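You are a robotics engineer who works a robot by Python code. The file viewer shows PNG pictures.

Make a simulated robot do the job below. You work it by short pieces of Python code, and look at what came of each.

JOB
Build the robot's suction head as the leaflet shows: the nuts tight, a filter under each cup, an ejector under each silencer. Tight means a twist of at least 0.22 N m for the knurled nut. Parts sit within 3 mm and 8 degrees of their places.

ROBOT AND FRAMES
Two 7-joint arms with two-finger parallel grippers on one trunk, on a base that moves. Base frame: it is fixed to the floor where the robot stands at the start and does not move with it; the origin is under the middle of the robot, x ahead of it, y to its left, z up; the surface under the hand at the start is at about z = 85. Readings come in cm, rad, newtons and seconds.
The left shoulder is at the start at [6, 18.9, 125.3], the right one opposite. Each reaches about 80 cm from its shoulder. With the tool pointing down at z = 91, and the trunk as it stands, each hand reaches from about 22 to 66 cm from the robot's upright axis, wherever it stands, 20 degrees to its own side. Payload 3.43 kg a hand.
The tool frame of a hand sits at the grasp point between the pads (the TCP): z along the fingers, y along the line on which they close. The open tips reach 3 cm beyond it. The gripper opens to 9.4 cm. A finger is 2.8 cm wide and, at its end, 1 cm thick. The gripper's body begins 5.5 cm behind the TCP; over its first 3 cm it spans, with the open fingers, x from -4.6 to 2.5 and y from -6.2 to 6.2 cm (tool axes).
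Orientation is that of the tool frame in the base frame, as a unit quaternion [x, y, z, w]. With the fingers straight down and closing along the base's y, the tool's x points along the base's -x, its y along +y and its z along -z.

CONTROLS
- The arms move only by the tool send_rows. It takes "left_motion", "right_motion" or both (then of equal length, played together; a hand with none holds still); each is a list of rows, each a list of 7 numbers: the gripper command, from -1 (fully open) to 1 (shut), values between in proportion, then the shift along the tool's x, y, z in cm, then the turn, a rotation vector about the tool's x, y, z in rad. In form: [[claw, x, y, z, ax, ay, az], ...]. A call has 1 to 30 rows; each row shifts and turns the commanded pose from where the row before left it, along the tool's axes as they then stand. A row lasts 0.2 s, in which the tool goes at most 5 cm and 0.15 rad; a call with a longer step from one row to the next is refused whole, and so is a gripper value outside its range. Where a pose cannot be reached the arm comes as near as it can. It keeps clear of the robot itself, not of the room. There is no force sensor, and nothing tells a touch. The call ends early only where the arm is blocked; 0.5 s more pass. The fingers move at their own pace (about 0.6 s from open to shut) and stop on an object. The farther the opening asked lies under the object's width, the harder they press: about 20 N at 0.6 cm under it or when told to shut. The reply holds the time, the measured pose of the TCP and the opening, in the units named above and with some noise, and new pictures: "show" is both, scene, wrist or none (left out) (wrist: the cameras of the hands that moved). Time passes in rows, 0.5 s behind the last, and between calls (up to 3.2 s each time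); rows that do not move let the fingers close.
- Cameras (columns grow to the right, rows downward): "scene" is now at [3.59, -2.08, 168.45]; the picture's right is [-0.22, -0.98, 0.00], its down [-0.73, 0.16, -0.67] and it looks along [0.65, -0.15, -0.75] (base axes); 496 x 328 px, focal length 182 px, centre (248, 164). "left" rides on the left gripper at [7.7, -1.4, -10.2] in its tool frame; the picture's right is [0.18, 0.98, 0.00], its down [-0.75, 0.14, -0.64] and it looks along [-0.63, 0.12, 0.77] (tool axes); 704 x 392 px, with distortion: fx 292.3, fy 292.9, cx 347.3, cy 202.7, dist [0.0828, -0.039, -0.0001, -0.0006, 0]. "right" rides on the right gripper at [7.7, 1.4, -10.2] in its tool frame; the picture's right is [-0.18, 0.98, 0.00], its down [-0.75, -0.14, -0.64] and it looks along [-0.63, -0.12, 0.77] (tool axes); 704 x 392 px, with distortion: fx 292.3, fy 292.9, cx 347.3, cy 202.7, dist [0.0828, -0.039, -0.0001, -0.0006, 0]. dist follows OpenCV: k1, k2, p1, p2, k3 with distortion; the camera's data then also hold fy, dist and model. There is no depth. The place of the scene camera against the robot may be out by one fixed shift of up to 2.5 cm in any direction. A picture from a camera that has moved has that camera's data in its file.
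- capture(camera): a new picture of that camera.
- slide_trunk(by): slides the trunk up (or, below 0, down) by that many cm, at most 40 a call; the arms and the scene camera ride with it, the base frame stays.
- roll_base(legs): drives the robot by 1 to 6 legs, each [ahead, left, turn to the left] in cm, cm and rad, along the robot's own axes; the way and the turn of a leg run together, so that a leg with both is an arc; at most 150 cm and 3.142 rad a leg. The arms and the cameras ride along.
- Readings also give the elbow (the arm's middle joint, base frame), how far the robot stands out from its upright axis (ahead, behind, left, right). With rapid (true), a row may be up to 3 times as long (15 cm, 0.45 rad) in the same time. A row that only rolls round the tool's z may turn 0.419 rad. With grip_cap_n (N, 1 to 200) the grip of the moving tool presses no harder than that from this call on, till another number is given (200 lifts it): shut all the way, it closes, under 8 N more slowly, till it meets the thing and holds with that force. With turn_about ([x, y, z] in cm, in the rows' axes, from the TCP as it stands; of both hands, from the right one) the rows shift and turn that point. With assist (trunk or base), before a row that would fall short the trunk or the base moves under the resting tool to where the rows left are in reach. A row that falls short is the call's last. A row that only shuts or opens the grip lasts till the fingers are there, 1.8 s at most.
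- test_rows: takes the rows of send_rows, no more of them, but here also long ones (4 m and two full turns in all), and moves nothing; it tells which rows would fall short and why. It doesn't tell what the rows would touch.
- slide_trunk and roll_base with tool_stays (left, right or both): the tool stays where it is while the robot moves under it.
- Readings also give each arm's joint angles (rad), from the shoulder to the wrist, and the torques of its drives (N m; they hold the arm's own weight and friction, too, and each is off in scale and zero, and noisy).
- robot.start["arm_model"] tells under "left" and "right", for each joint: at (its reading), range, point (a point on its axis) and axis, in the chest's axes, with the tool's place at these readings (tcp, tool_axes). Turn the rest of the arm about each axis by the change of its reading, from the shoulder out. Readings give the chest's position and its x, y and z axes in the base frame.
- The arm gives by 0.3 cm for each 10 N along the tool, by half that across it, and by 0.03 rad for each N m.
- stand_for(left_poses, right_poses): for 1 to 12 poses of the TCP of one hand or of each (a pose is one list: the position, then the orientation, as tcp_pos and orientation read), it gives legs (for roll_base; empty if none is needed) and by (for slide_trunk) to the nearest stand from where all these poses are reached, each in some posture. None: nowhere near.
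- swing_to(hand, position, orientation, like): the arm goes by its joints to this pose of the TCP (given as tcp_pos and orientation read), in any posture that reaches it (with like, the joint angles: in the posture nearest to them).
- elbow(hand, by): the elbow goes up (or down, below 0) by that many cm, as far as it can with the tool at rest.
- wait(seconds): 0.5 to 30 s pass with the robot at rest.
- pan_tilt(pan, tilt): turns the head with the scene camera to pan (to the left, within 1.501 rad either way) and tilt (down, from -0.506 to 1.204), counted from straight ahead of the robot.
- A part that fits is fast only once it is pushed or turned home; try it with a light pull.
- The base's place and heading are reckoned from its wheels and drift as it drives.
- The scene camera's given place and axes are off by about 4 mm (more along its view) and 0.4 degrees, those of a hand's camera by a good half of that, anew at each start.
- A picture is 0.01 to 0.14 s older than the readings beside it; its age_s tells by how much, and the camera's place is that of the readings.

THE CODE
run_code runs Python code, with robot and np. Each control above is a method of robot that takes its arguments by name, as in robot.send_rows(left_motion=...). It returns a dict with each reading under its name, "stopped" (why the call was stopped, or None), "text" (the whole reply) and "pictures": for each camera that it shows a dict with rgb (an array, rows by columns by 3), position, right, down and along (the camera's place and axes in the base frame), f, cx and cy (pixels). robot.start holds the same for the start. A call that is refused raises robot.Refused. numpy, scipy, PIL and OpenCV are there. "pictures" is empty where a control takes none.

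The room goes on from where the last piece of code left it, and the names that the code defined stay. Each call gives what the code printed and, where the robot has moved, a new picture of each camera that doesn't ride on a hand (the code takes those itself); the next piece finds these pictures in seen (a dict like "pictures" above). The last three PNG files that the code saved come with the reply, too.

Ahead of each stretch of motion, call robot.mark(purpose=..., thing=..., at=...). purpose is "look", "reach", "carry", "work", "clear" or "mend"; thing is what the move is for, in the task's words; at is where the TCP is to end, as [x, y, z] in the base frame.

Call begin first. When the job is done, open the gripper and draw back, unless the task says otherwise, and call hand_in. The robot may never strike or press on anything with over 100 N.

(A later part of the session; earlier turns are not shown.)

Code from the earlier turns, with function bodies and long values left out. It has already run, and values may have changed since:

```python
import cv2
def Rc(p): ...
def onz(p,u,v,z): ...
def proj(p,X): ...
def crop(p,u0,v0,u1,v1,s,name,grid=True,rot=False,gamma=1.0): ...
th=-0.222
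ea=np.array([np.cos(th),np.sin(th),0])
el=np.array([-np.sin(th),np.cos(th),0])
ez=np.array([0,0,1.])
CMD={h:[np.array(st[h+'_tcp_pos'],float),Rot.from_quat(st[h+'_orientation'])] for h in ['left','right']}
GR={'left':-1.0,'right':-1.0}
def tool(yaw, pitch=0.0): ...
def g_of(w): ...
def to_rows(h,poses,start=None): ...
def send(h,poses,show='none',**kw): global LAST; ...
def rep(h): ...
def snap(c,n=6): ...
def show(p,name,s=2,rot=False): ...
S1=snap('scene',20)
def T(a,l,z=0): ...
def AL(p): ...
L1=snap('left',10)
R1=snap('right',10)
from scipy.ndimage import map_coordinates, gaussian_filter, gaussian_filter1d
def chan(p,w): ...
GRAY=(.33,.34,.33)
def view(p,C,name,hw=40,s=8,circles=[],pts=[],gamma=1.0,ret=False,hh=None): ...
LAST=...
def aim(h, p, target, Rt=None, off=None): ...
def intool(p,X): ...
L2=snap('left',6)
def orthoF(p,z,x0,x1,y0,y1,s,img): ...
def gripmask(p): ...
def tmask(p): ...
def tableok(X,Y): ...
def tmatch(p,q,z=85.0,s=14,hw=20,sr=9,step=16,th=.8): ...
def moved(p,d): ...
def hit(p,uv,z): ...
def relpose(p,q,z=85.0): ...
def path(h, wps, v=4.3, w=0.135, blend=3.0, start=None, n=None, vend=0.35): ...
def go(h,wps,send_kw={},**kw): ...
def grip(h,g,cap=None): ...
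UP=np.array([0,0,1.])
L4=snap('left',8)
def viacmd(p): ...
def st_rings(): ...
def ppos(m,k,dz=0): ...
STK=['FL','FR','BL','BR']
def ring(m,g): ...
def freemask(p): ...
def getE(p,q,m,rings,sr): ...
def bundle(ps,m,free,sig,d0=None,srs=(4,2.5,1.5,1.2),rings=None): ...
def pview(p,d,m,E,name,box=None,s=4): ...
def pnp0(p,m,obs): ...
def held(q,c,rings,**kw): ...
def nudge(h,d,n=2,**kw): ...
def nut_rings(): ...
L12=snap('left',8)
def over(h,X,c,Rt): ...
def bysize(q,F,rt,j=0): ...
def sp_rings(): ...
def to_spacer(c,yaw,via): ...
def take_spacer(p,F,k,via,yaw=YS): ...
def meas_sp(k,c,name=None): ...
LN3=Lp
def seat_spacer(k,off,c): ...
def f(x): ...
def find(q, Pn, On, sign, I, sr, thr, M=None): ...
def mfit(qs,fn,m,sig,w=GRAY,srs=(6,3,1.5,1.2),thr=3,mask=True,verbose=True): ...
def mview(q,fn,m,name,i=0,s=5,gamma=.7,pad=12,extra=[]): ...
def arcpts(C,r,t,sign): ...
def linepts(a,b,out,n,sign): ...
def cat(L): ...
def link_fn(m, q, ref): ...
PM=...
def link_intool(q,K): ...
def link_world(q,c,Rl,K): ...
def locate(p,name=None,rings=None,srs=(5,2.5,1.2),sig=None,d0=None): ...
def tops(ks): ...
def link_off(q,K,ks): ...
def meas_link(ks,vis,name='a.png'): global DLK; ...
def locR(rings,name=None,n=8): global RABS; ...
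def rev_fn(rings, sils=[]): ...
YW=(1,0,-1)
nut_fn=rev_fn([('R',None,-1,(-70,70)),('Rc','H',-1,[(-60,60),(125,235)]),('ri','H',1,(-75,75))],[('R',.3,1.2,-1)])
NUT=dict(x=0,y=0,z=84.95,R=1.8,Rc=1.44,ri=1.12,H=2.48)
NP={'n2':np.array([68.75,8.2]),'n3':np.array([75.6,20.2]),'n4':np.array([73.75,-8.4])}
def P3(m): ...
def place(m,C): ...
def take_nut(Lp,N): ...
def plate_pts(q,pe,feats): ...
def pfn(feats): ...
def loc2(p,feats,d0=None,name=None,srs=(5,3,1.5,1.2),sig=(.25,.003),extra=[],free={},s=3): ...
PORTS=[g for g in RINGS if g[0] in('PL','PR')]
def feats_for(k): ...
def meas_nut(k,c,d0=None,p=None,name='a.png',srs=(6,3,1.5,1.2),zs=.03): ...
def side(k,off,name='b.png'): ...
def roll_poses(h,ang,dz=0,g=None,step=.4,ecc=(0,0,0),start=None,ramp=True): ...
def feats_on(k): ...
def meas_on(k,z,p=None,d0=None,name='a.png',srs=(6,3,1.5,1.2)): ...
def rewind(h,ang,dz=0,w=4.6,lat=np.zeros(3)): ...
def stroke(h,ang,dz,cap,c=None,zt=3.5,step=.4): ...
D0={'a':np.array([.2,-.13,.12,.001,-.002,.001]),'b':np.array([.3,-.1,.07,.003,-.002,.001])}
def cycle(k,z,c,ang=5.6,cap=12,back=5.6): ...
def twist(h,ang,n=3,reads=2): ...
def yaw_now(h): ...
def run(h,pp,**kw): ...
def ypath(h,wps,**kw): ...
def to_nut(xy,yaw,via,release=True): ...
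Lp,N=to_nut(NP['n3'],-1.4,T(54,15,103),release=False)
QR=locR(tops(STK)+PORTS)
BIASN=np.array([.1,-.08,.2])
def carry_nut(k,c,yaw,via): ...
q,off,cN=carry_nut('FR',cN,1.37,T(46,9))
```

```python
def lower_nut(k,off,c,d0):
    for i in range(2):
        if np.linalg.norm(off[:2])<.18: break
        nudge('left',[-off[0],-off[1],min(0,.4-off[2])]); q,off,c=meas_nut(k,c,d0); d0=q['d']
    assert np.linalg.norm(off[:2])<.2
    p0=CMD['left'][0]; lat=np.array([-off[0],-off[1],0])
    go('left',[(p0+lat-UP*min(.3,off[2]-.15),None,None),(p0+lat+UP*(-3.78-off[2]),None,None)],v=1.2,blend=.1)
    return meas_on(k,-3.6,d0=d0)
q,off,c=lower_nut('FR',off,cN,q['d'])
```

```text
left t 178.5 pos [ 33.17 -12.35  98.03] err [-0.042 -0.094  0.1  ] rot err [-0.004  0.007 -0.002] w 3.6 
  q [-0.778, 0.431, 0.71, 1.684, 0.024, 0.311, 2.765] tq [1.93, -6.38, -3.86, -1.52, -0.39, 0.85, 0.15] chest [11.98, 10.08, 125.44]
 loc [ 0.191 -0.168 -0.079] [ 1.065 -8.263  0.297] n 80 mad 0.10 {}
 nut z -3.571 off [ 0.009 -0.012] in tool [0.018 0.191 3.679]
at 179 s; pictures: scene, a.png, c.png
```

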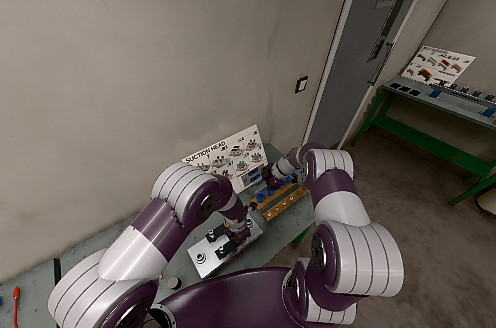

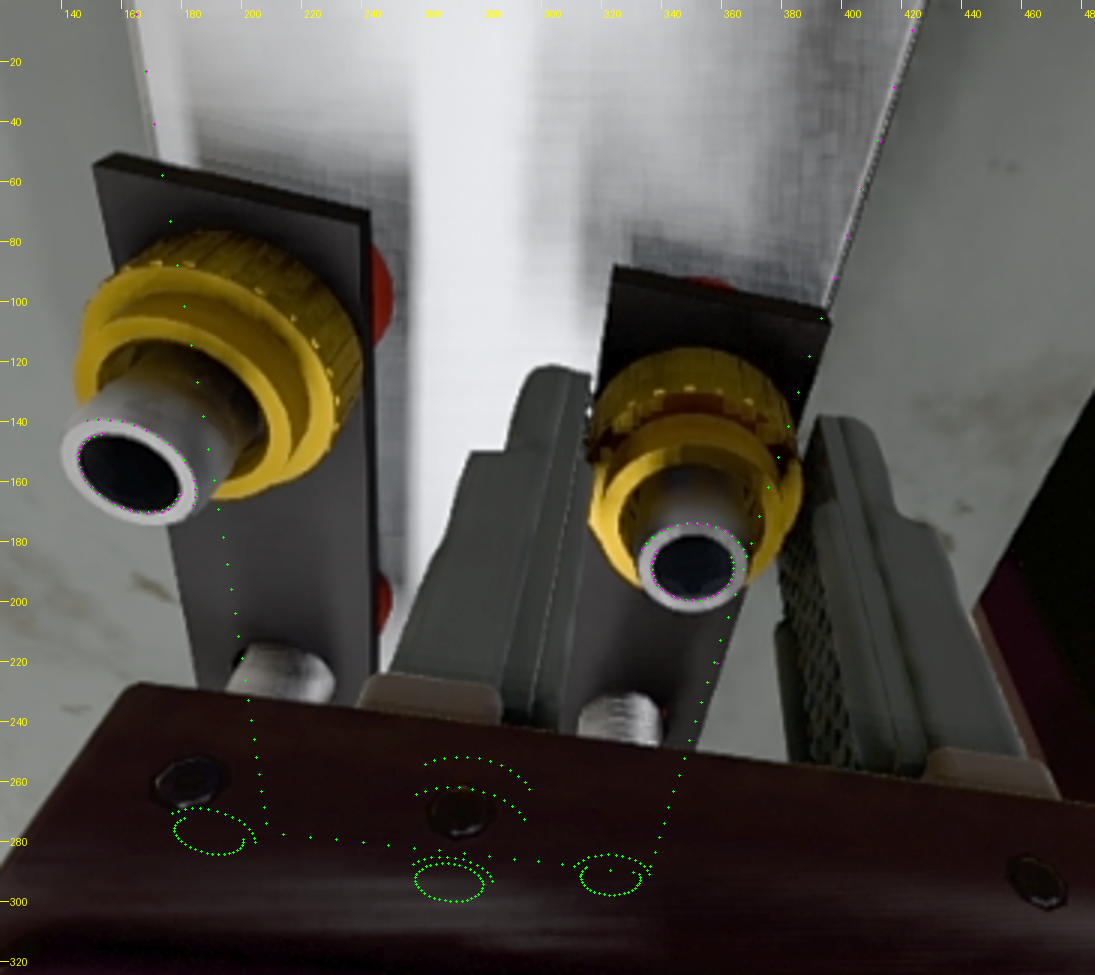

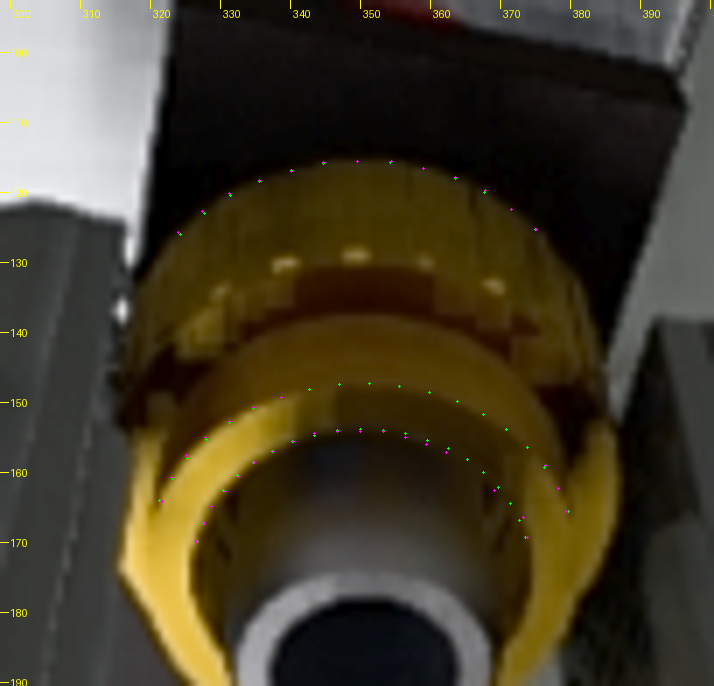

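```python
ZSEAT=-4.19
def first_stroke(k,z):
    robot.mark(purpose='work',thing='knurled nut',at=CMD['left'][0].tolist())
    ang=min(LAST['left_joint angles'][6]+2.86,5.7)
    run('left',roll_poses('left',ang,dz=-.15))
    q,off,c=meas_on(k,z-.11,d0=D0['b'],name='a.png'); D0['b']=q['d']; return off[2],c
def run_down(k,z,c,nmax=5):
    for i in range(nmax):
        rem=(z-ZSEAT)/.15*2*np.pi; print('== remaining rad',round(rem,2))
        if rem+1.2<5.7: break
        z1,c=cycle(k,z,c,ang=5.68,back=5.68)
        if z-z1<.07 and z1>ZSEAT+.05: print('not advancing'); return z1,c
        z=z1
    return z,c
z,c=first_stroke('FR',off[2])
z,c=run_down('FR',z,c)
```

```text
left t 182.1 pos [ 33.03 -12.31  97.94] err [-0.182 -0.054  0.16 ] rot err [ 0.     0.004 -0.004] w 3.55 
  q [-0.782, 0.449, 0.695, 1.688, 0.01, 0.311, -2.845] tq [1.57, -6.57, -4.05, -2.12, -0.35, 0.48, 0.02] chest [12.01, 10.11, 125.43]
 loc [ 0.22  -0.065 -0.05 ] [ 4.049 -4.349  1.265] n 180 mad 0.12 {}
 nut z -3.749 off [ 0.008 -0.001] in tool [-0.068  0.192  3.696]
== remaining rad 18.49
left t 186.4 pos [ 33.15 -12.29  97.67] err [-0.062 -0.034 -0.01 ] rot err [-0.002 -0.001  0.004] w 4.57 
  q [-0.785, 0.452, 0.7, 1.684, -0.009, 0.302, 2.864] tq [-1.25, -7.5, -4.79, -2.77, -0.21, -0.04, 0.2] chest [11.99, 10.09, 125.46]
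 loc [ 0.266 -0.112  0.091] [-0.098 -2.435  2.383] n 86 mad 0.18 {}
 nut z -3.709 off [ 0.007 -0.015] in tool [0.046 0.269 3.367]
left t 191.1 pos [ 32.98 -12.2   97.72] err [-0.129  0.077  0.069] rot err [ 0.003 -0.002 -0.004] w 3.4 
  q [-0.789, 0.461, 0.682, 1.696, -0.005, 0.3, -2.822] tq [-0.98, -6.83, -4.3, -2.29, -0.18, 0.94, 0.16] chest [12.02, 10.04, 125.46]
 loc [ 0.237 -0.064  0.075] [ 3.372 -4.008  2.436] n 174 mad 0.11 {}
 nut z -3.86 off [ 0.012 -0.007] in tool [-0.046  0.19   3.579]
== remaining rad 13.82
left t 195.2 pos [ 33.   -12.31  97.54] err [-0.109 -0.033 -0.031] rot err [ 0.006 -0.     0.003] w 4.62 
  q [-0.789, 0.463, 0.689, 1.688, -0.003, 0.305, 2.862] tq [-0.2, -8.07, -4.74, -3.02, -0.19, -0.02, 0.17] chest [11.98, 10.09, 125.46]
 loc [ 0.121 -0.082  0.077] [-0.622 -5.645  0.656] n 84 mad 0.12 {}
 nut z -3.833 off [ 0.011 -0.012] in tool [0.034 0.111 3.425]
left t 199.7 pos [ 33.07 -12.26  97.48] err [-0.039  0.017  0.071] rot err [0.002 0.003 0.001] w 3.39 
  q [-0.787, 0.468, 0.686, 1.689, 0.007, 0.298, -2.833] tq [0.1, -7.58, -5.06, -3.28, -0.1, 0.2, 0.07] chest [11.98, 10.09, 125.46]
 loc [ 0.299 -0.035  0.074] [ 2.028 -2.574  1.163] n 176 mad 0.11 {}
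 nut z -3.987 off [ 0.009 -0.011] in tool [0.052 0.191 3.425]
== remaining rad 8.52
left t 203.9 pos [ 32.88 -12.03  97.32] err [-0.229  0.247 -0.164] rot err [0.003 0.003 0.004] w 4.62 
  q [-0.791, 0.469, 0.688, 1.691, -0.005, 0.293, 2.866] tq [-1.07, -7.66, -5.33, -3.82, -0.16, 0.15, 0.11] chest [11.98, 10.11, 125.46]
 loc [ 0.154 -0.114  0.122] [-1.483 -7.055 -1.378] n 84 mad 0.11 {}
 nut z -3.957 off [ 0.014 -0.01 ] in tool [0.144 0.059 3.286]
left t 208.5 pos [ 33.07 -12.47  97.39] err [-0.129 -0.044 -0.145] rot err [ 0.001 -0.003 -0.005] w 3.42 
  q [-0.791, 0.48, 0.672, 1.695, -0.016, 0.297, -2.812] tq [-1.47, -8.27, -5.84, -4.25, -0.12, -0.49, 0.18] chest [12.03, 10.13, 125.46]
 loc [ 0.13  -0.115  0.014] [ 3.749 -3.464  1.811] n 174 mad 0.11 {}
 nut z -4.12 off [ 0.013 -0.007] in tool [-0.087  0.19   3.527]
== remaining rad 2.94
at 208 s; pictures: scene, a.png, c.png
```

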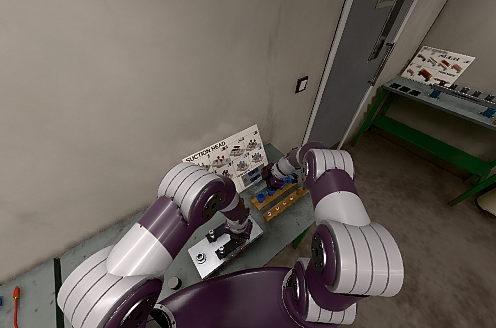

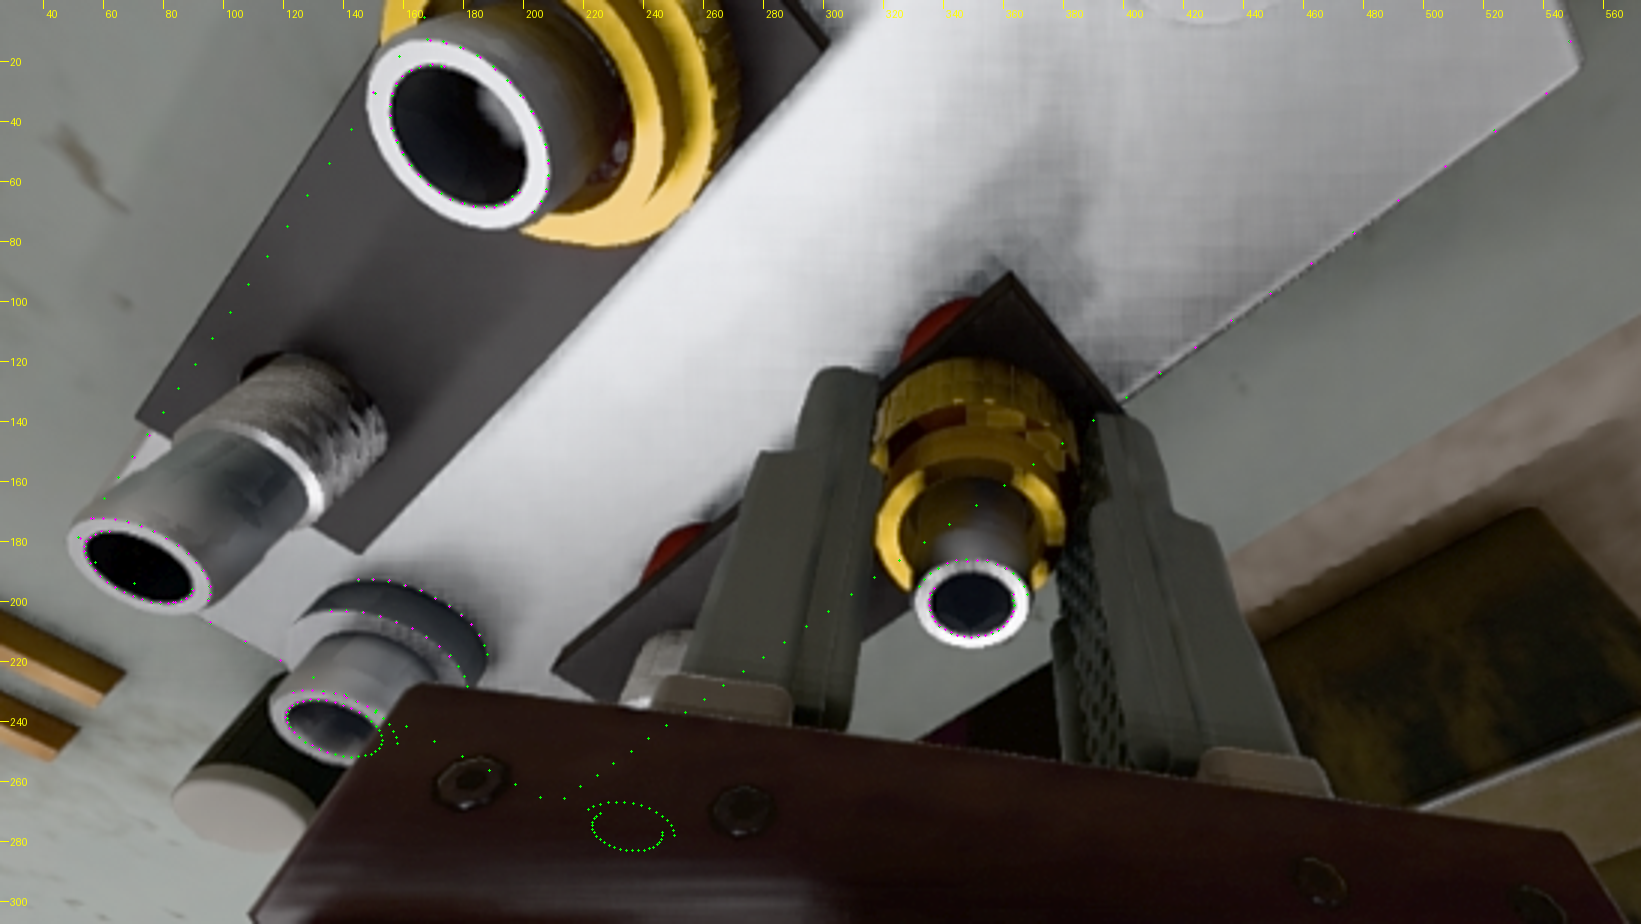

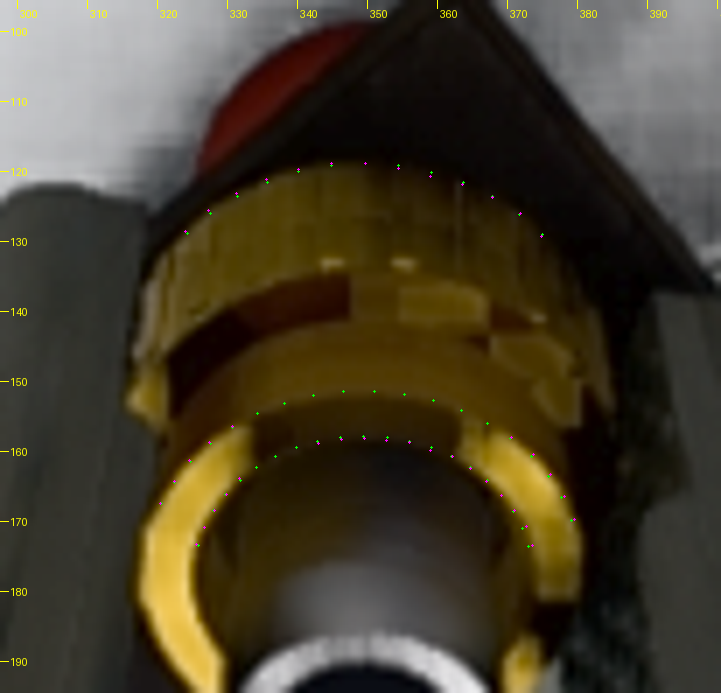

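```python
def finish(k,z,c):
    rem=max((z-ZSEAT)/.15*2*np.pi,0); ang=min(rem+1.5,5.68)
    rewind('left',5.68,dz=float(np.clip(3.55-c[2],-.1,.3)))
    q,off,c=meas_on(k,z,d0=D0['a'],name=None)
    stroke('left',ang,-.15*rem/6.28,200,c,zt=3.5)
    tq=twist('left',.06,reads=1)
    q,off,c=meas_on(k,ZSEAT,d0=None); return off[2],c,tq
z,c,tq=finish('FR',z,c)
```

```text
left t 212.6 pos [ 33.01 -12.46  97.49] err [-0.189 -0.034 -0.068] rot err [ 0.003 -0.     0.009] w 4.6 
  q [-0.785, 0.48, 0.67, 1.689, -0.005, 0.302, 2.866] tq [-0.87, -7.72, -5.19, -2.69, -0.23, 0.01, 0.19] chest [11.99, 10.09, 125.46]
 loc [ 0.167 -0.142  0.143] [-1.563 -8.179 -3.896] n 87 mad 0.11 {}
 nut z -4.107 off [ 0.015 -0.006] in tool [-0.192  0.295  3.536]
left t 216.1 pos [ 32.98 -12.45  97.3 ] err [-0.125 -0.242 -0.152] rot err [-0.002 -0.     0.007] w 3.58 
  q [-0.791, 0.478, 0.672, 1.703, -0.003, 0.284, -1.578] tq [-2.64, -7.16, -3.76, -0.79, -0.26, 1.46, -0.16] chest [12.11, 10.05, 125.54]
left t 217.1 pos [ 32.95 -12.44  97.3 ] err [-0.155 -0.232 -0.152] rot err [-0.002 -0.     0.001] w 3.58 
  q [-0.792, 0.48, 0.672, 1.702, -0.005, 0.284, -1.641] tq [-1.4, -6.85, -3.69, -1.38, -0.33, 0.96, -0.19] chest [12.04, 10.06, 125.45]
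  q7 torque [-0.19, -0.02] q7 -1.642 w 3.55
 loc [0.231 0.144 0.08 ] [0.72  2.013 0.159] n 175 mad 0.12 {}
 nut z -4.184 off [ 0.013 -0.001] in tool [0.08  0.19  3.512]
at 218 s; pictures: scene, a.png, c.png
```

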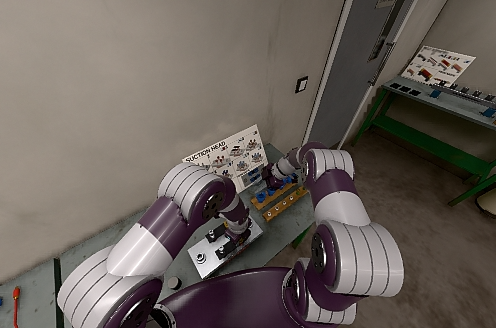

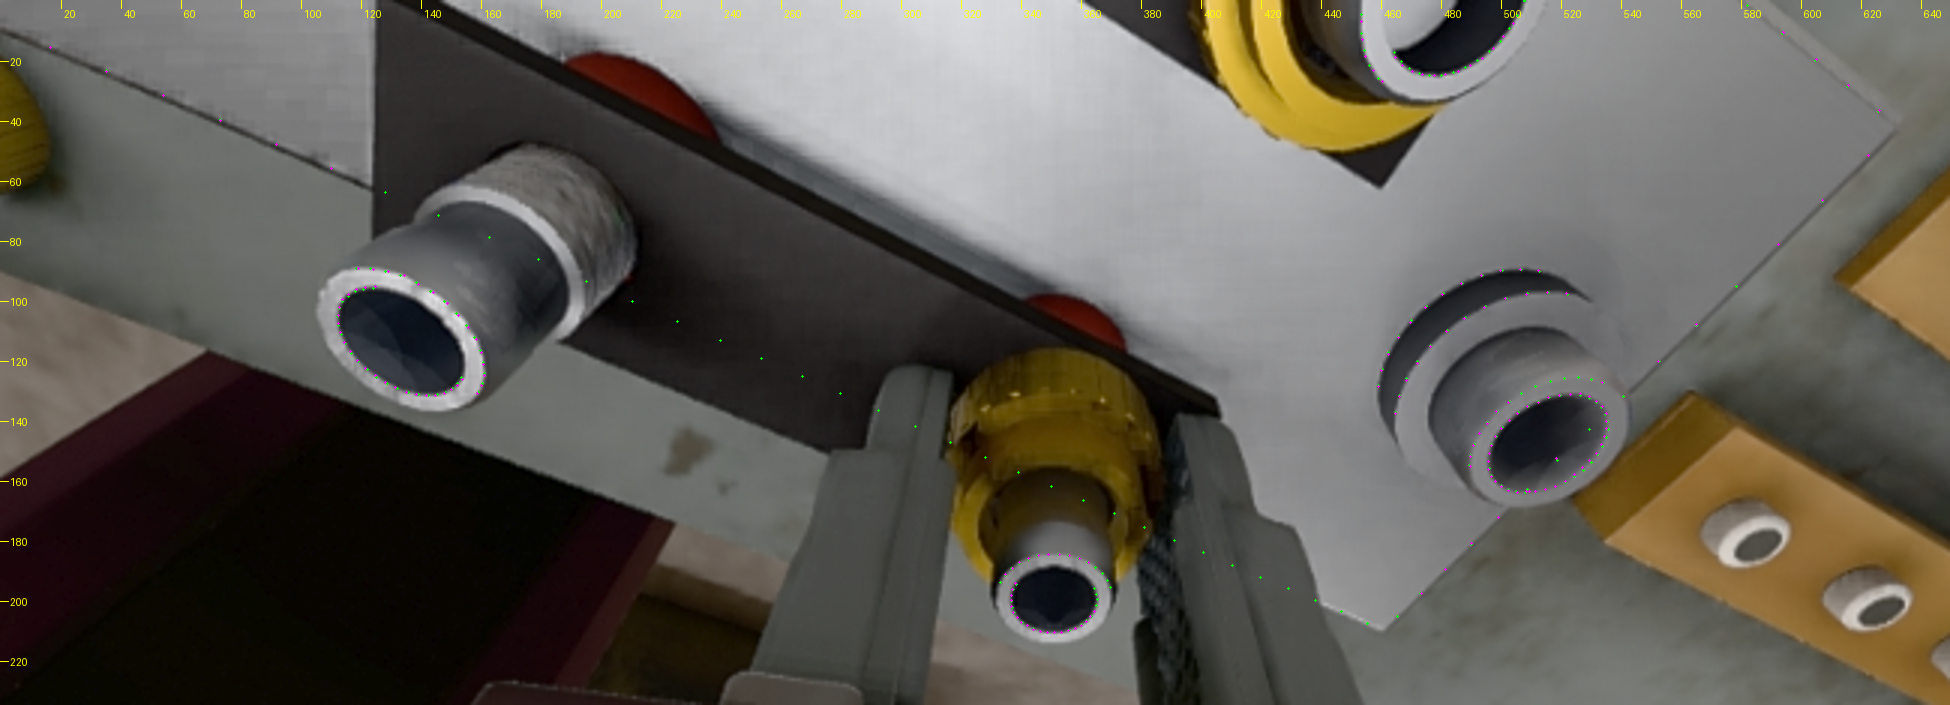

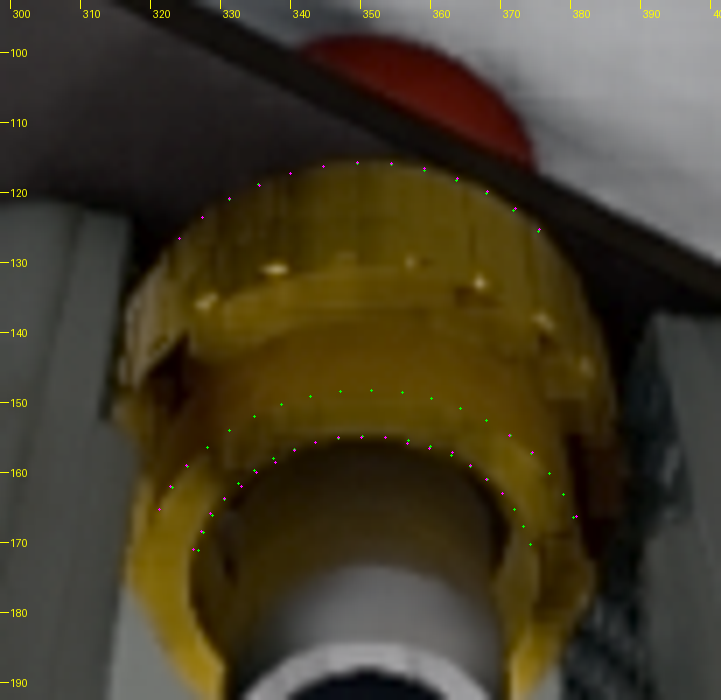

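```python
print([AL(onz(R1,703.5-u/2,391.5-v/2,0)) for u,v in [(1060,568),(1052,566),(975,628),(1110,535)]])
print([AL(onz(S1,u,v,0)) for u,v in [(400,217.3),(430,217),(455,217),(438,220)]])
print('leaflet corner',AL(onz(L2,107,153.5,85)),AL(onz(L1,298,189,85)))
crop(R1,120,50,280,150,7,'a.png',rot=True,grid=False);
```

```text
[array([  77.729, -189.072,    0.   ]), array([  79.422, -188.094,    0.   ]), array([  79.68 , -149.387,    0.   ]), array([  75.951, -216.502,    0.   ])]
[array([  84.236, -150.351,    0.   ]), array([  84.58 , -179.989,    0.   ]), array([  84.606, -204.543,    0.   ]), array([  81.487, -185.703,    0.   ])]
leaflet corner [57.494 -1.659 85.   ] [76.518 -0.992 85.   ]
at 218 s; pictures: a.png
```

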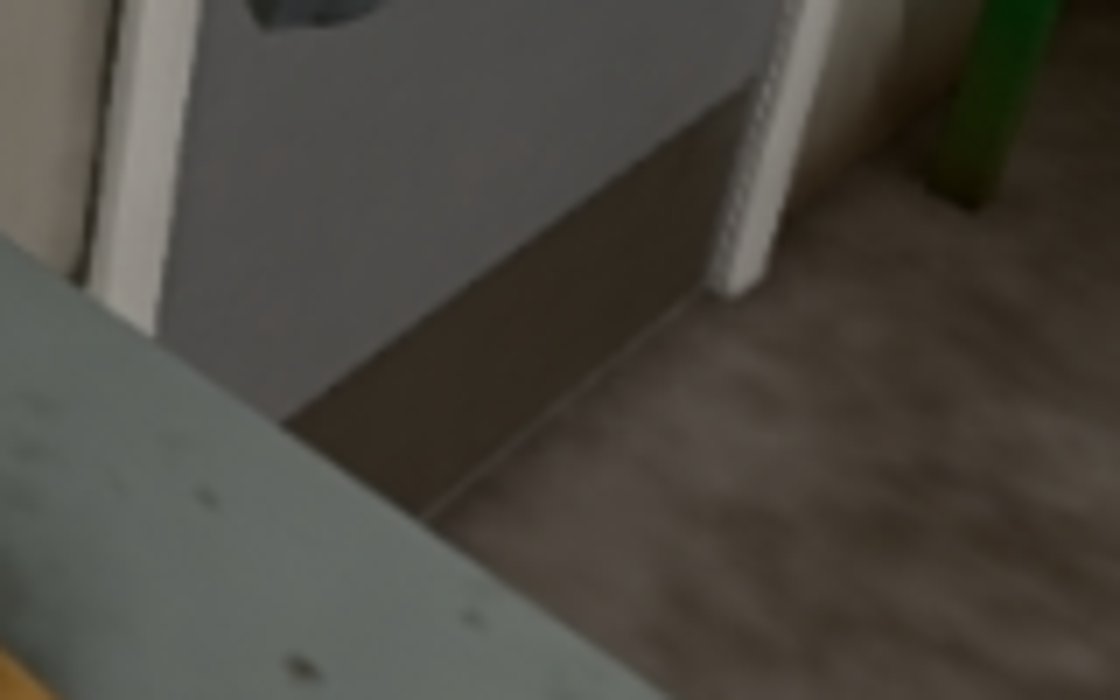

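```python
def wallimg(p,a,l0,l1,z0,z1,s=8):
    ls=np.arange(l1,l0,-1/s); zs=np.arange(z1,z0,-1/s); Z,Lm=np.meshgrid(zs,ls,indexing='ij')
    Pw=a*ea+Lm.ravel()[:,None]*el+Z.ravel()[:,None]*ez; Xc=(Pw-p['position'])@Rc(p); uv=proj(p,Pw); bad=(Xc[:,2]<1)|(np.hypot(Xc[:,0],Xc[:,1])>1.4*Xc[:,2]); uv[bad]=-10
    u=uv[:,0].reshape(Z.shape).astype(np.float32); v=uv[:,1].reshape(Z.shape).astype(np.float32)
    g=cv2.remap(np.log(chan(p,GRAY)+5),u,v,cv2.INTER_LINEAR); m=cv2.remap(cv2.erode(gripmask(p),np.ones((25,25),np.uint8),borderValue=0),u,v,cv2.INTER_NEAREST).astype(np.float32)
    hp=gaussian_filter(g*m,2)/np.maximum(gaussian_filter(m,2),1e-3)-gaussian_filter(g*m,9)/np.maximum(gaussian_filter(m,9),1e-3); return hp,cv2.erode(m,np.ones((15,15),np.uint8))
for nm,(p,q) in dict(a=(L1,L4),b=(L1,LN3),c=(L4,LN3),d=(L1,L12),e=(L1,L2)).items():
    out=[]
    for a in np.arange(77,88,1.):
        (h1,m1),(h2,m2)=wallimg(p,a,5,70,87,108,5),wallimg(q,a,5,70,87,108,5); m=(m1*m2)>0
        out.append(round(float(np.corrcoef(h1[m],h2[m])[0,1]),2) if m.sum()>200 else None)
    print(nm,int(m.sum()),out)
```

```text
a 0 [None, None, None, None, None, None, None, None, None, None, None]
b 0 [0.95, None, None, None, None, None, None, None, None, None, None]
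c 0 [None, None, None, 0.94, 0.39, None, None, None, None, None, None]
d 0 [None, None, None, None, None, None, None, None, None, None, None]
e 450 [0.95, 0.94, 0.94, 0.94, 0.71, 0.19, -0.07, 0.03, 0.21, 0.27, 0.26]
at 218 s; pictures: none, as the robot has not moved
```

```python
Lp,N=to_nut(NP['n4']-.5*ea[:2],th,T(53,13,103))
```

```text
left t 218.1 pos [ 32.8  -12.19  97.33] err [-0.305  0.018 -0.122] rot err [-0.002 -0.    -0.001] w 4.84 
  q [-0.792, 0.482, 0.674, 1.702, -0.005, 0.283, -1.642] tq [-0.52, -7.08, -4.91, -3.27, -0.18, 0.25, 0.13] chest [12.02, 10.11, 125.44]
yaw now -3.0785765943096703
22
left t 223.5 pos [73.08 -8.28 93.39] err [-0.182  0.01  -0.11 ] rot err [-0.004  0.002  0.002] w 5.55 
  q [0.052, 1.229, 0.23, 0.826, 0.005, 0.855, 0.363] tq [-0.87, -12.15, -6.58, -5.39, -0.14, 0.1, 0.21] chest [12.26, 10.11, 125.47]
 mfit {'x': 73.572, 'y': -8.627, 'z': 85.014} n 86 mad 0.21
[-0.603 -0.033  8.434]
at 224 s; pictures: scene, a.png, b.png
```

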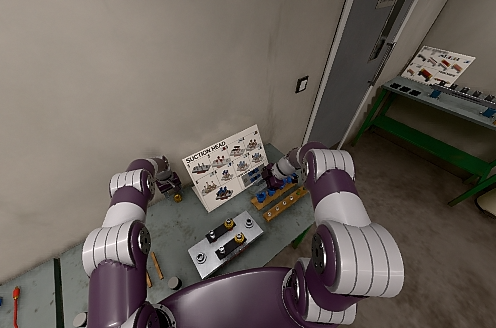

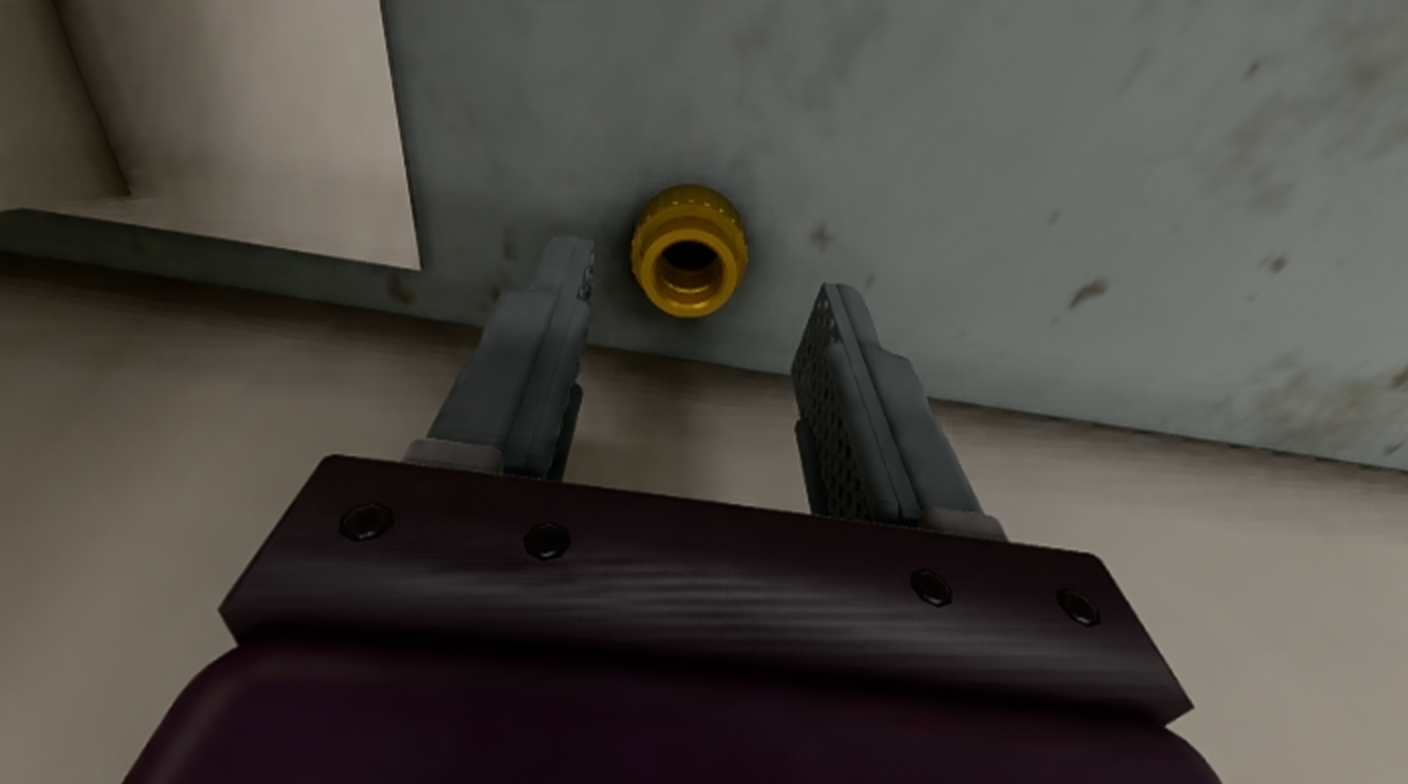

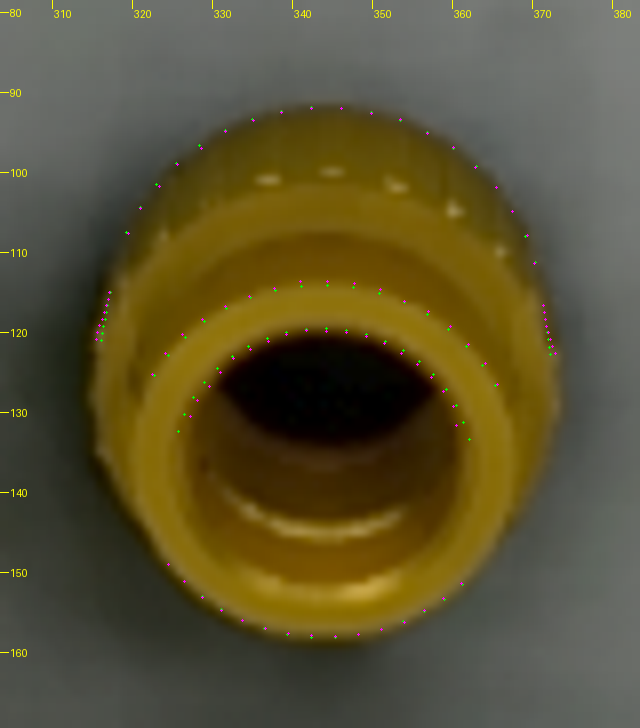

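```python
cN=take_nut(Lp,N)
k='BL'; yaw=1.72
hv=ppos(PM,k)+UP*.8-tool(yaw).apply(cN)-BIASN+UP*.1
robot.mark(purpose='carry',thing='knurled nut',at=(hv-UP*4.4).tolist())
pp=ypath('left',[(CMD['left'][0]+6*UP-3*ea+1*el,th,None),(T(57,11,hv[2]+1),.65,None),(hv+UP*1.8,yaw,None),(hv,None,None)],blend=[3,7,3]); print(len(pp))
run('left',pp)
q,off,cN=meas_nut(k,cN,D0['a'])
```

```text
left t 225.1 pos [73.58 -8.62 88.48] err [-0.211  0.016 -0.135] rot err [ 0.002 -0.004 -0.   ] w 4.77 
  q [0.049, 1.431, 0.166, 0.668, -0.003, 0.873, 0.372] tq [-0.54, -12.48, -6.11, -5.94, -0.12, 0.14, 0.13] chest [12.26, 10.11, 125.47]
 mfit {'x': 73.534, 'y': -8.507, 'z': 85.061} n 74 mad 0.24
[0.09  0.224 3.548]
left t 226.1 pos [73.57 -8.64 88.43] err [-0.221 -0.004 -0.185] rot err [ 0.004 -0.     0.002] w 3.44 
  q [0.049, 1.442, 0.159, 0.66, -0.003, 0.883, 0.372] tq [-0.54, -11.85, -6.28, -6.01, -0.15, -0.07, 0.19] chest [12.24, 10.12, 125.47]
 mfit {'x': 73.636, 'y': -8.551, 'z': 84.91} n 51 mad 0.21
[0.064 0.176 3.522]
17
left t 230.0 pos [ 42.44  -6.22 102.46] err [-0.002 -0.148  0.137] rot err [-0.003 -0.003  0.002] w 3.44 
  q [-0.459, 0.258, 0.688, 1.857, 0.0, 0.333, 2.82] tq [-0.58, -6.91, -5.03, -3.01, -0.13, 0.11, 0.12] chest [12.05, 10.12, 125.34]
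 loc [ 0.354 -0.162  0.117] [ 2.418 -3.588 -1.109] n 98 mad 0.11 {}
 nut in tool [0.087 0.18  3.518] off [ 0.244 -0.19   0.784] stem in tool [-0.136  0.394  3.516]
at 230 s; pictures: scene, b.png, a.png
```

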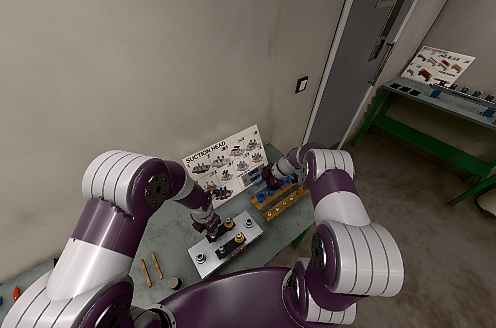

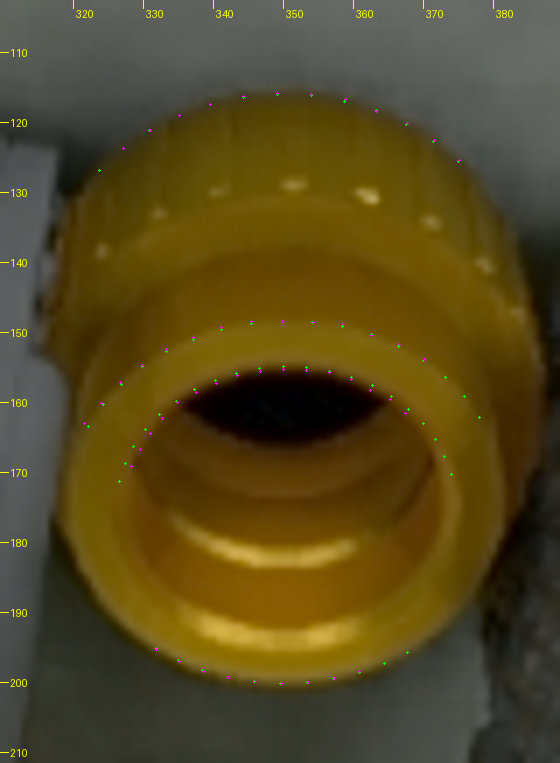

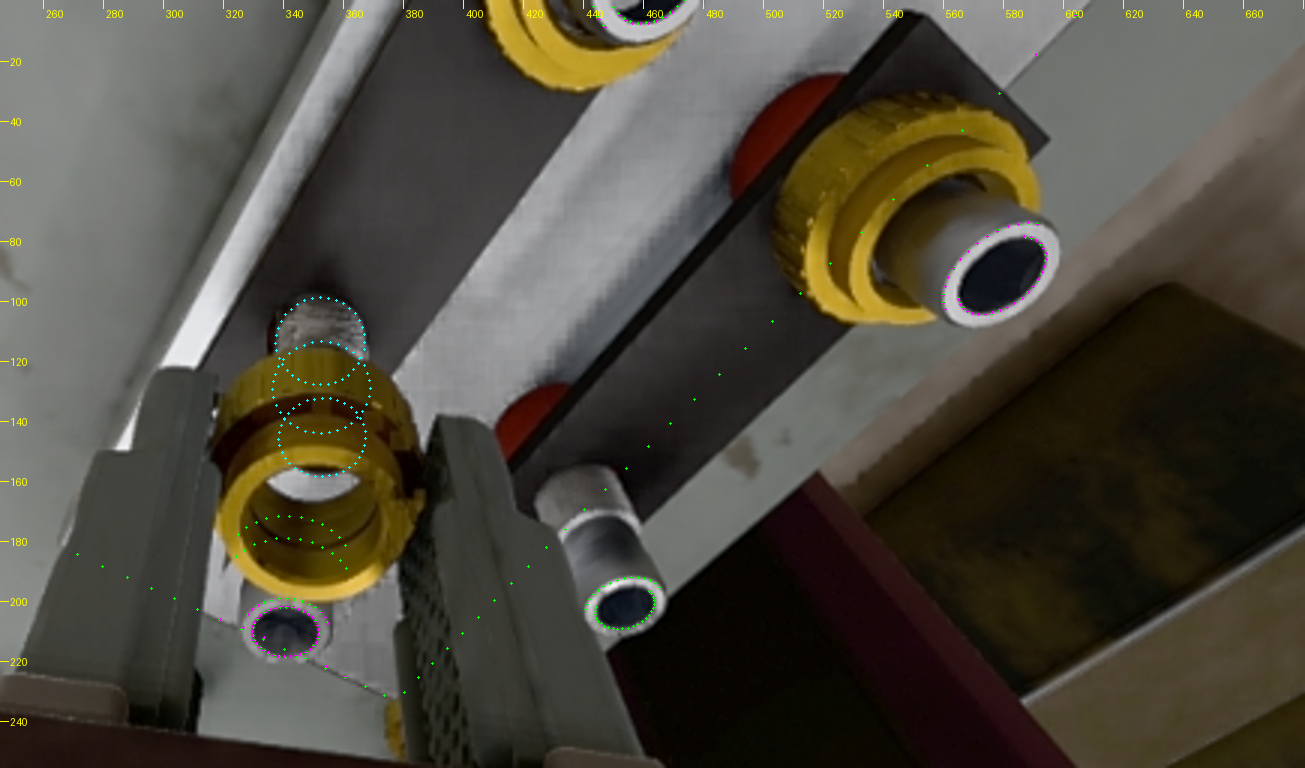

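```python
q,off,c=lower_nut('BL',off,cN,q['d'])
```

```text
left t 230.9 pos [ 42.19  -5.9  101.94] err [-0.008 -0.018  0.001] rot err [-0.002 -0.006  0.002] w 3.44 
  q [-0.464, 0.26, 0.698, 1.862, 0.0, 0.316, 2.826] tq [-0.6, -6.76, -4.99, -3.61, -0.12, 0.2, 0.12] chest [12.03, 10.13, 125.34]
 loc [ 0.224 -0.069  0.043] [ 5.32  -4.156  0.442] n 87 mad 0.10 {}
 nut in tool [0.094 0.183 3.517] off [-0.075  0.015  0.402] stem in tool [0.119 0.112 3.517]
left t 232.4 pos [42.12 -6.13 98.01] err [-0.152 -0.233  0.253] rot err [-0.005 -0.006  0.001] w 3.42 
  q [-0.464, 0.37, 0.747, 1.798, -0.005, 0.218, 2.831] tq [-1.49, -4.97, -3.78, -2.27, 0.07, -0.09, 0.16] chest [12.07, 10.14, 125.35]
 loc [ 0.306 -0.075  0.088] [ 3.79  -2.724  0.575] n 123 mad 0.19 {}
 nut z -3.596 off [0.021 0.002] in tool [0.114 0.174 3.565]
at 232 s; pictures: scene, a.png, c.png
```

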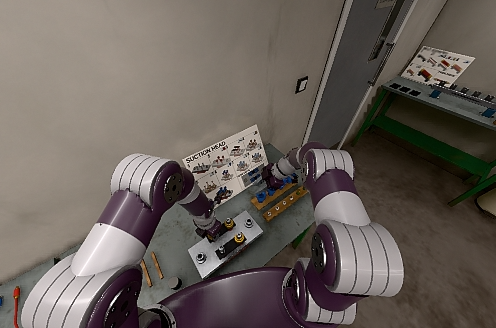

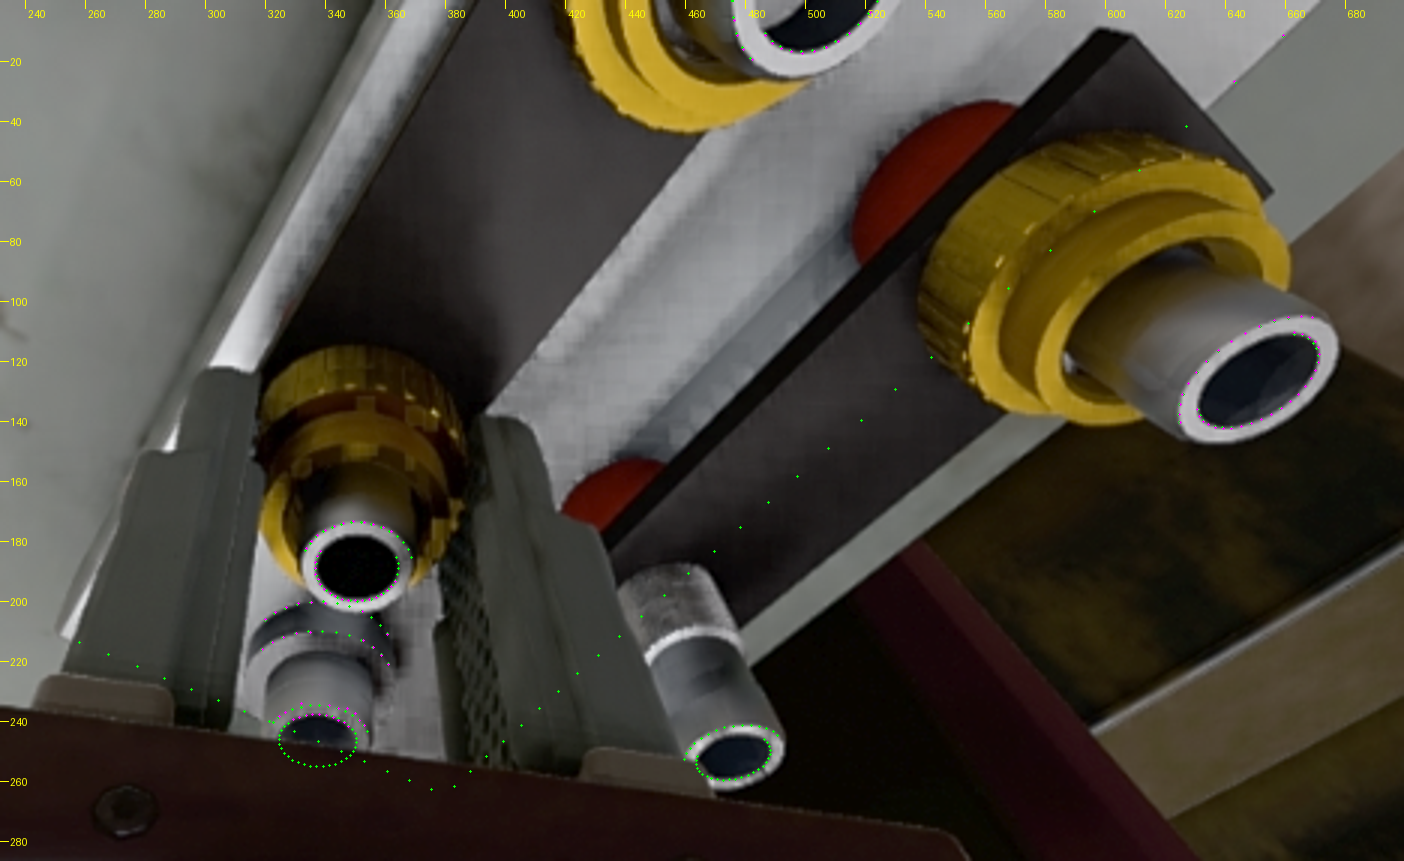

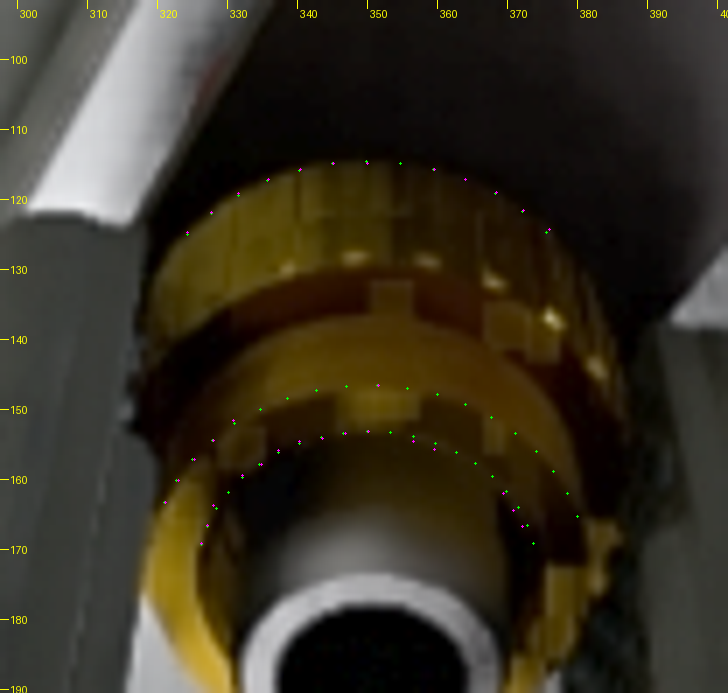

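```python
z,c=first_stroke('BL',off[2])
z,c=run_down('BL',z,c)
assert z<-4.03
z,c,tq=finish('BL',z,c)
```

```text
left t 235.9 pos [42.09 -6.03 97.6 ] err [-0.182 -0.133 -0.007] rot err [-0.003 -0.001  0.004] w 3.41 
  q [-0.466, 0.382, 0.74, 1.801, 0.0, 0.213, -2.861] tq [-0.65, -5.31, -3.65, -2.06, -0.19, 0.3, 0.14] chest [12.01, 10.17, 125.48]
 loc [ 0.291 -0.017  0.083] [ 3.146 -1.55   0.985] n 171 mad 0.11 {}
 nut z -3.741 off [ 0.005 -0.002] in tool [0.088 0.182 3.449]
== remaining rad 18.82
left t 240.0 pos [42.03 -5.88 97.55] err [-0.242  0.017 -0.108] rot err [0.003 0.    0.002] w 4.61 
  q [-0.466, 0.375, 0.737, 1.806, 0.0, 0.223, 2.817] tq [-1.0, -6.55, -4.96, -2.95, -0.13, 0.19, 0.13] chest [12.07, 10.18, 124.77]
 loc [ 0.327 -0.205  0.122] [ 1.43  -2.479  0.313] n 116 mad 0.11 {}
 nut z -3.707 off [ 0.006 -0.013] in tool [0.187 0.06  3.213]
left t 244.6 pos [42.24 -6.11 97.6 ] err [-0.165 -0.053 -0.183] rot err [0.003 0.001 0.002] w 3.41 
  q [-0.464, 0.379, 0.73, 1.801, -0.002, 0.234, -2.862] tq [0.39, -7.2, -4.77, -2.91, -0.27, 0.04, 0.06] chest [12.08, 10.13, 124.77]
 loc [ 0.286 -0.098  0.077] [ 2.77  -1.349  2.166] n 174 mad 0.11 {}
 nut z -3.876 off [ 0.006 -0.007] in tool [-0.034  0.188  3.445]
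== remaining rad 13.16
left t 248.7 pos [42.16 -6.27 97.62] err [-0.245 -0.213 -0.218] rot err [-0.002  0.004  0.003] w 4.62 
  q [-0.461, 0.372, 0.733, 1.798, 0.007, 0.241, 2.806] tq [-1.22, -6.93, -4.77, -3.25, -0.18, 0.21, 0.16] chest [12.11, 10.15, 124.77]
 loc [0.281 0.018 0.03 ] [ 2.951 -3.678  1.721] n 115 mad 0.19 {}
 nut z -3.861 off [ 0.007 -0.005] in tool [-0.046  0.266  3.575]
left t 253.1 pos [42.07 -6.2  97.45] err [-0.335 -0.143 -0.226] rot err [ 0.003  0.001 -0.002] w 3.43 
  q [-0.464, 0.374, 0.742, 1.792, -0.005, 0.236, -2.864] tq [0.15, -6.51, -4.26, -2.85, -0.26, -0.11, 0.26] chest [12.05, 10.14, 124.77]
 loc [ 0.409 -0.086  0.018] [2.029 0.66  2.13 ] n 168 mad 0.11 {}
 nut z -3.999 off [ 0.007 -0.003] in tool [-0.036  0.186  3.515]
== remaining rad 8.02
left t 257.4 pos [42.31 -6.16 97.45] err [-0.095 -0.103 -0.211] rot err [-0.    -0.     0.003] w 4.61 
  q [-0.461, 0.375, 0.744, 1.789, 0.005, 0.234, 2.812] tq [-0.94, -6.73, -5.13, -3.06, -0.13, 0.14, 0.19] chest [12.11, 10.16, 124.77]
 loc [ 0.279 -0.197  0.092] [ 3.781 -2.896 -0.103] n 109 mad 0.11 {}
 nut z -3.98 off [ 0.01  -0.008] in tool [-0.053  0.259  3.437]
left t 261.6 pos [42.23 -6.13 97.37] err [-0.175 -0.073 -0.129] rot err [-0.001 -0.002 -0.   ] w 3.44 
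  q [-0.464, 0.387, 0.728, 1.801, -0.01, 0.222, -2.857] tq [0.47, -6.45, -4.39, -2.49, -0.25, -0.16, 0.13] chest [12.05, 10.15, 124.77]
 loc [ 0.373  0.017 -0.002] [ 3.36  -0.818  1.167] n 161 mad 0.10 {}
 nut z -4.138 off [ 0.006 -0.005] in tool [-0.058  0.186  3.468]
== remaining rad 2.16
left t 266.3 pos [42.33 -6.14 97.39] err [-0.075 -0.083 -0.191] rot err [ 0.    -0.003  0.002] w 4.64 
  q [-0.463, 0.374, 0.745, 1.791, -0.014, 0.227, 2.827] tq [-0.35, -7.2, -5.02, -2.3, -0.11, 0.16, 0.08] chest [12.11, 10.14, 124.77]
 loc [ 0.346 -0.015  0.031] [ 4.338 -2.037  0.785] n 105 mad 0.11 {}
 nut z -4.126 off [ 0.007 -0.005] in tool [-0.062  0.328  3.534]
left t 269.4 pos [42.31 -5.96 97.35] err [ 0.072  0.047 -0.145] rot err [-0.008  0.002  0.015] w 3.44 
  q [-0.459, 0.374, 0.75, 1.796, 0.026, 0.213, -0.867] tq [-0.64, -6.0, -3.54, -0.11, -0.52, 1.3, -0.29] chest [12.15, 10.06, 124.89]
left t 270.1 pos [42.34 -5.92 97.35] err [ 0.102  0.087 -0.145] rot err [0.    0.    0.017] w 3.5 
  q [-0.466, 0.377, 0.747, 1.794, -0.009, 0.222, -0.885] tq [-2.37, -6.65, -4.17, -1.56, -0.38, 0.87, -0.35] chest [12.21, 10.08, 124.99]
  q7 torque [-0.35, -0.38] q7 -0.885 w 3.49
 loc [0.099 0.049 0.082] [ 0.729 -0.318  4.176] n 75 mad 0.11 {}
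 nut z -4.23 off [0.007 0.009] in tool [-0.179  0.183  3.509]
at 271 s; pictures: scene, a.png, c.png
```

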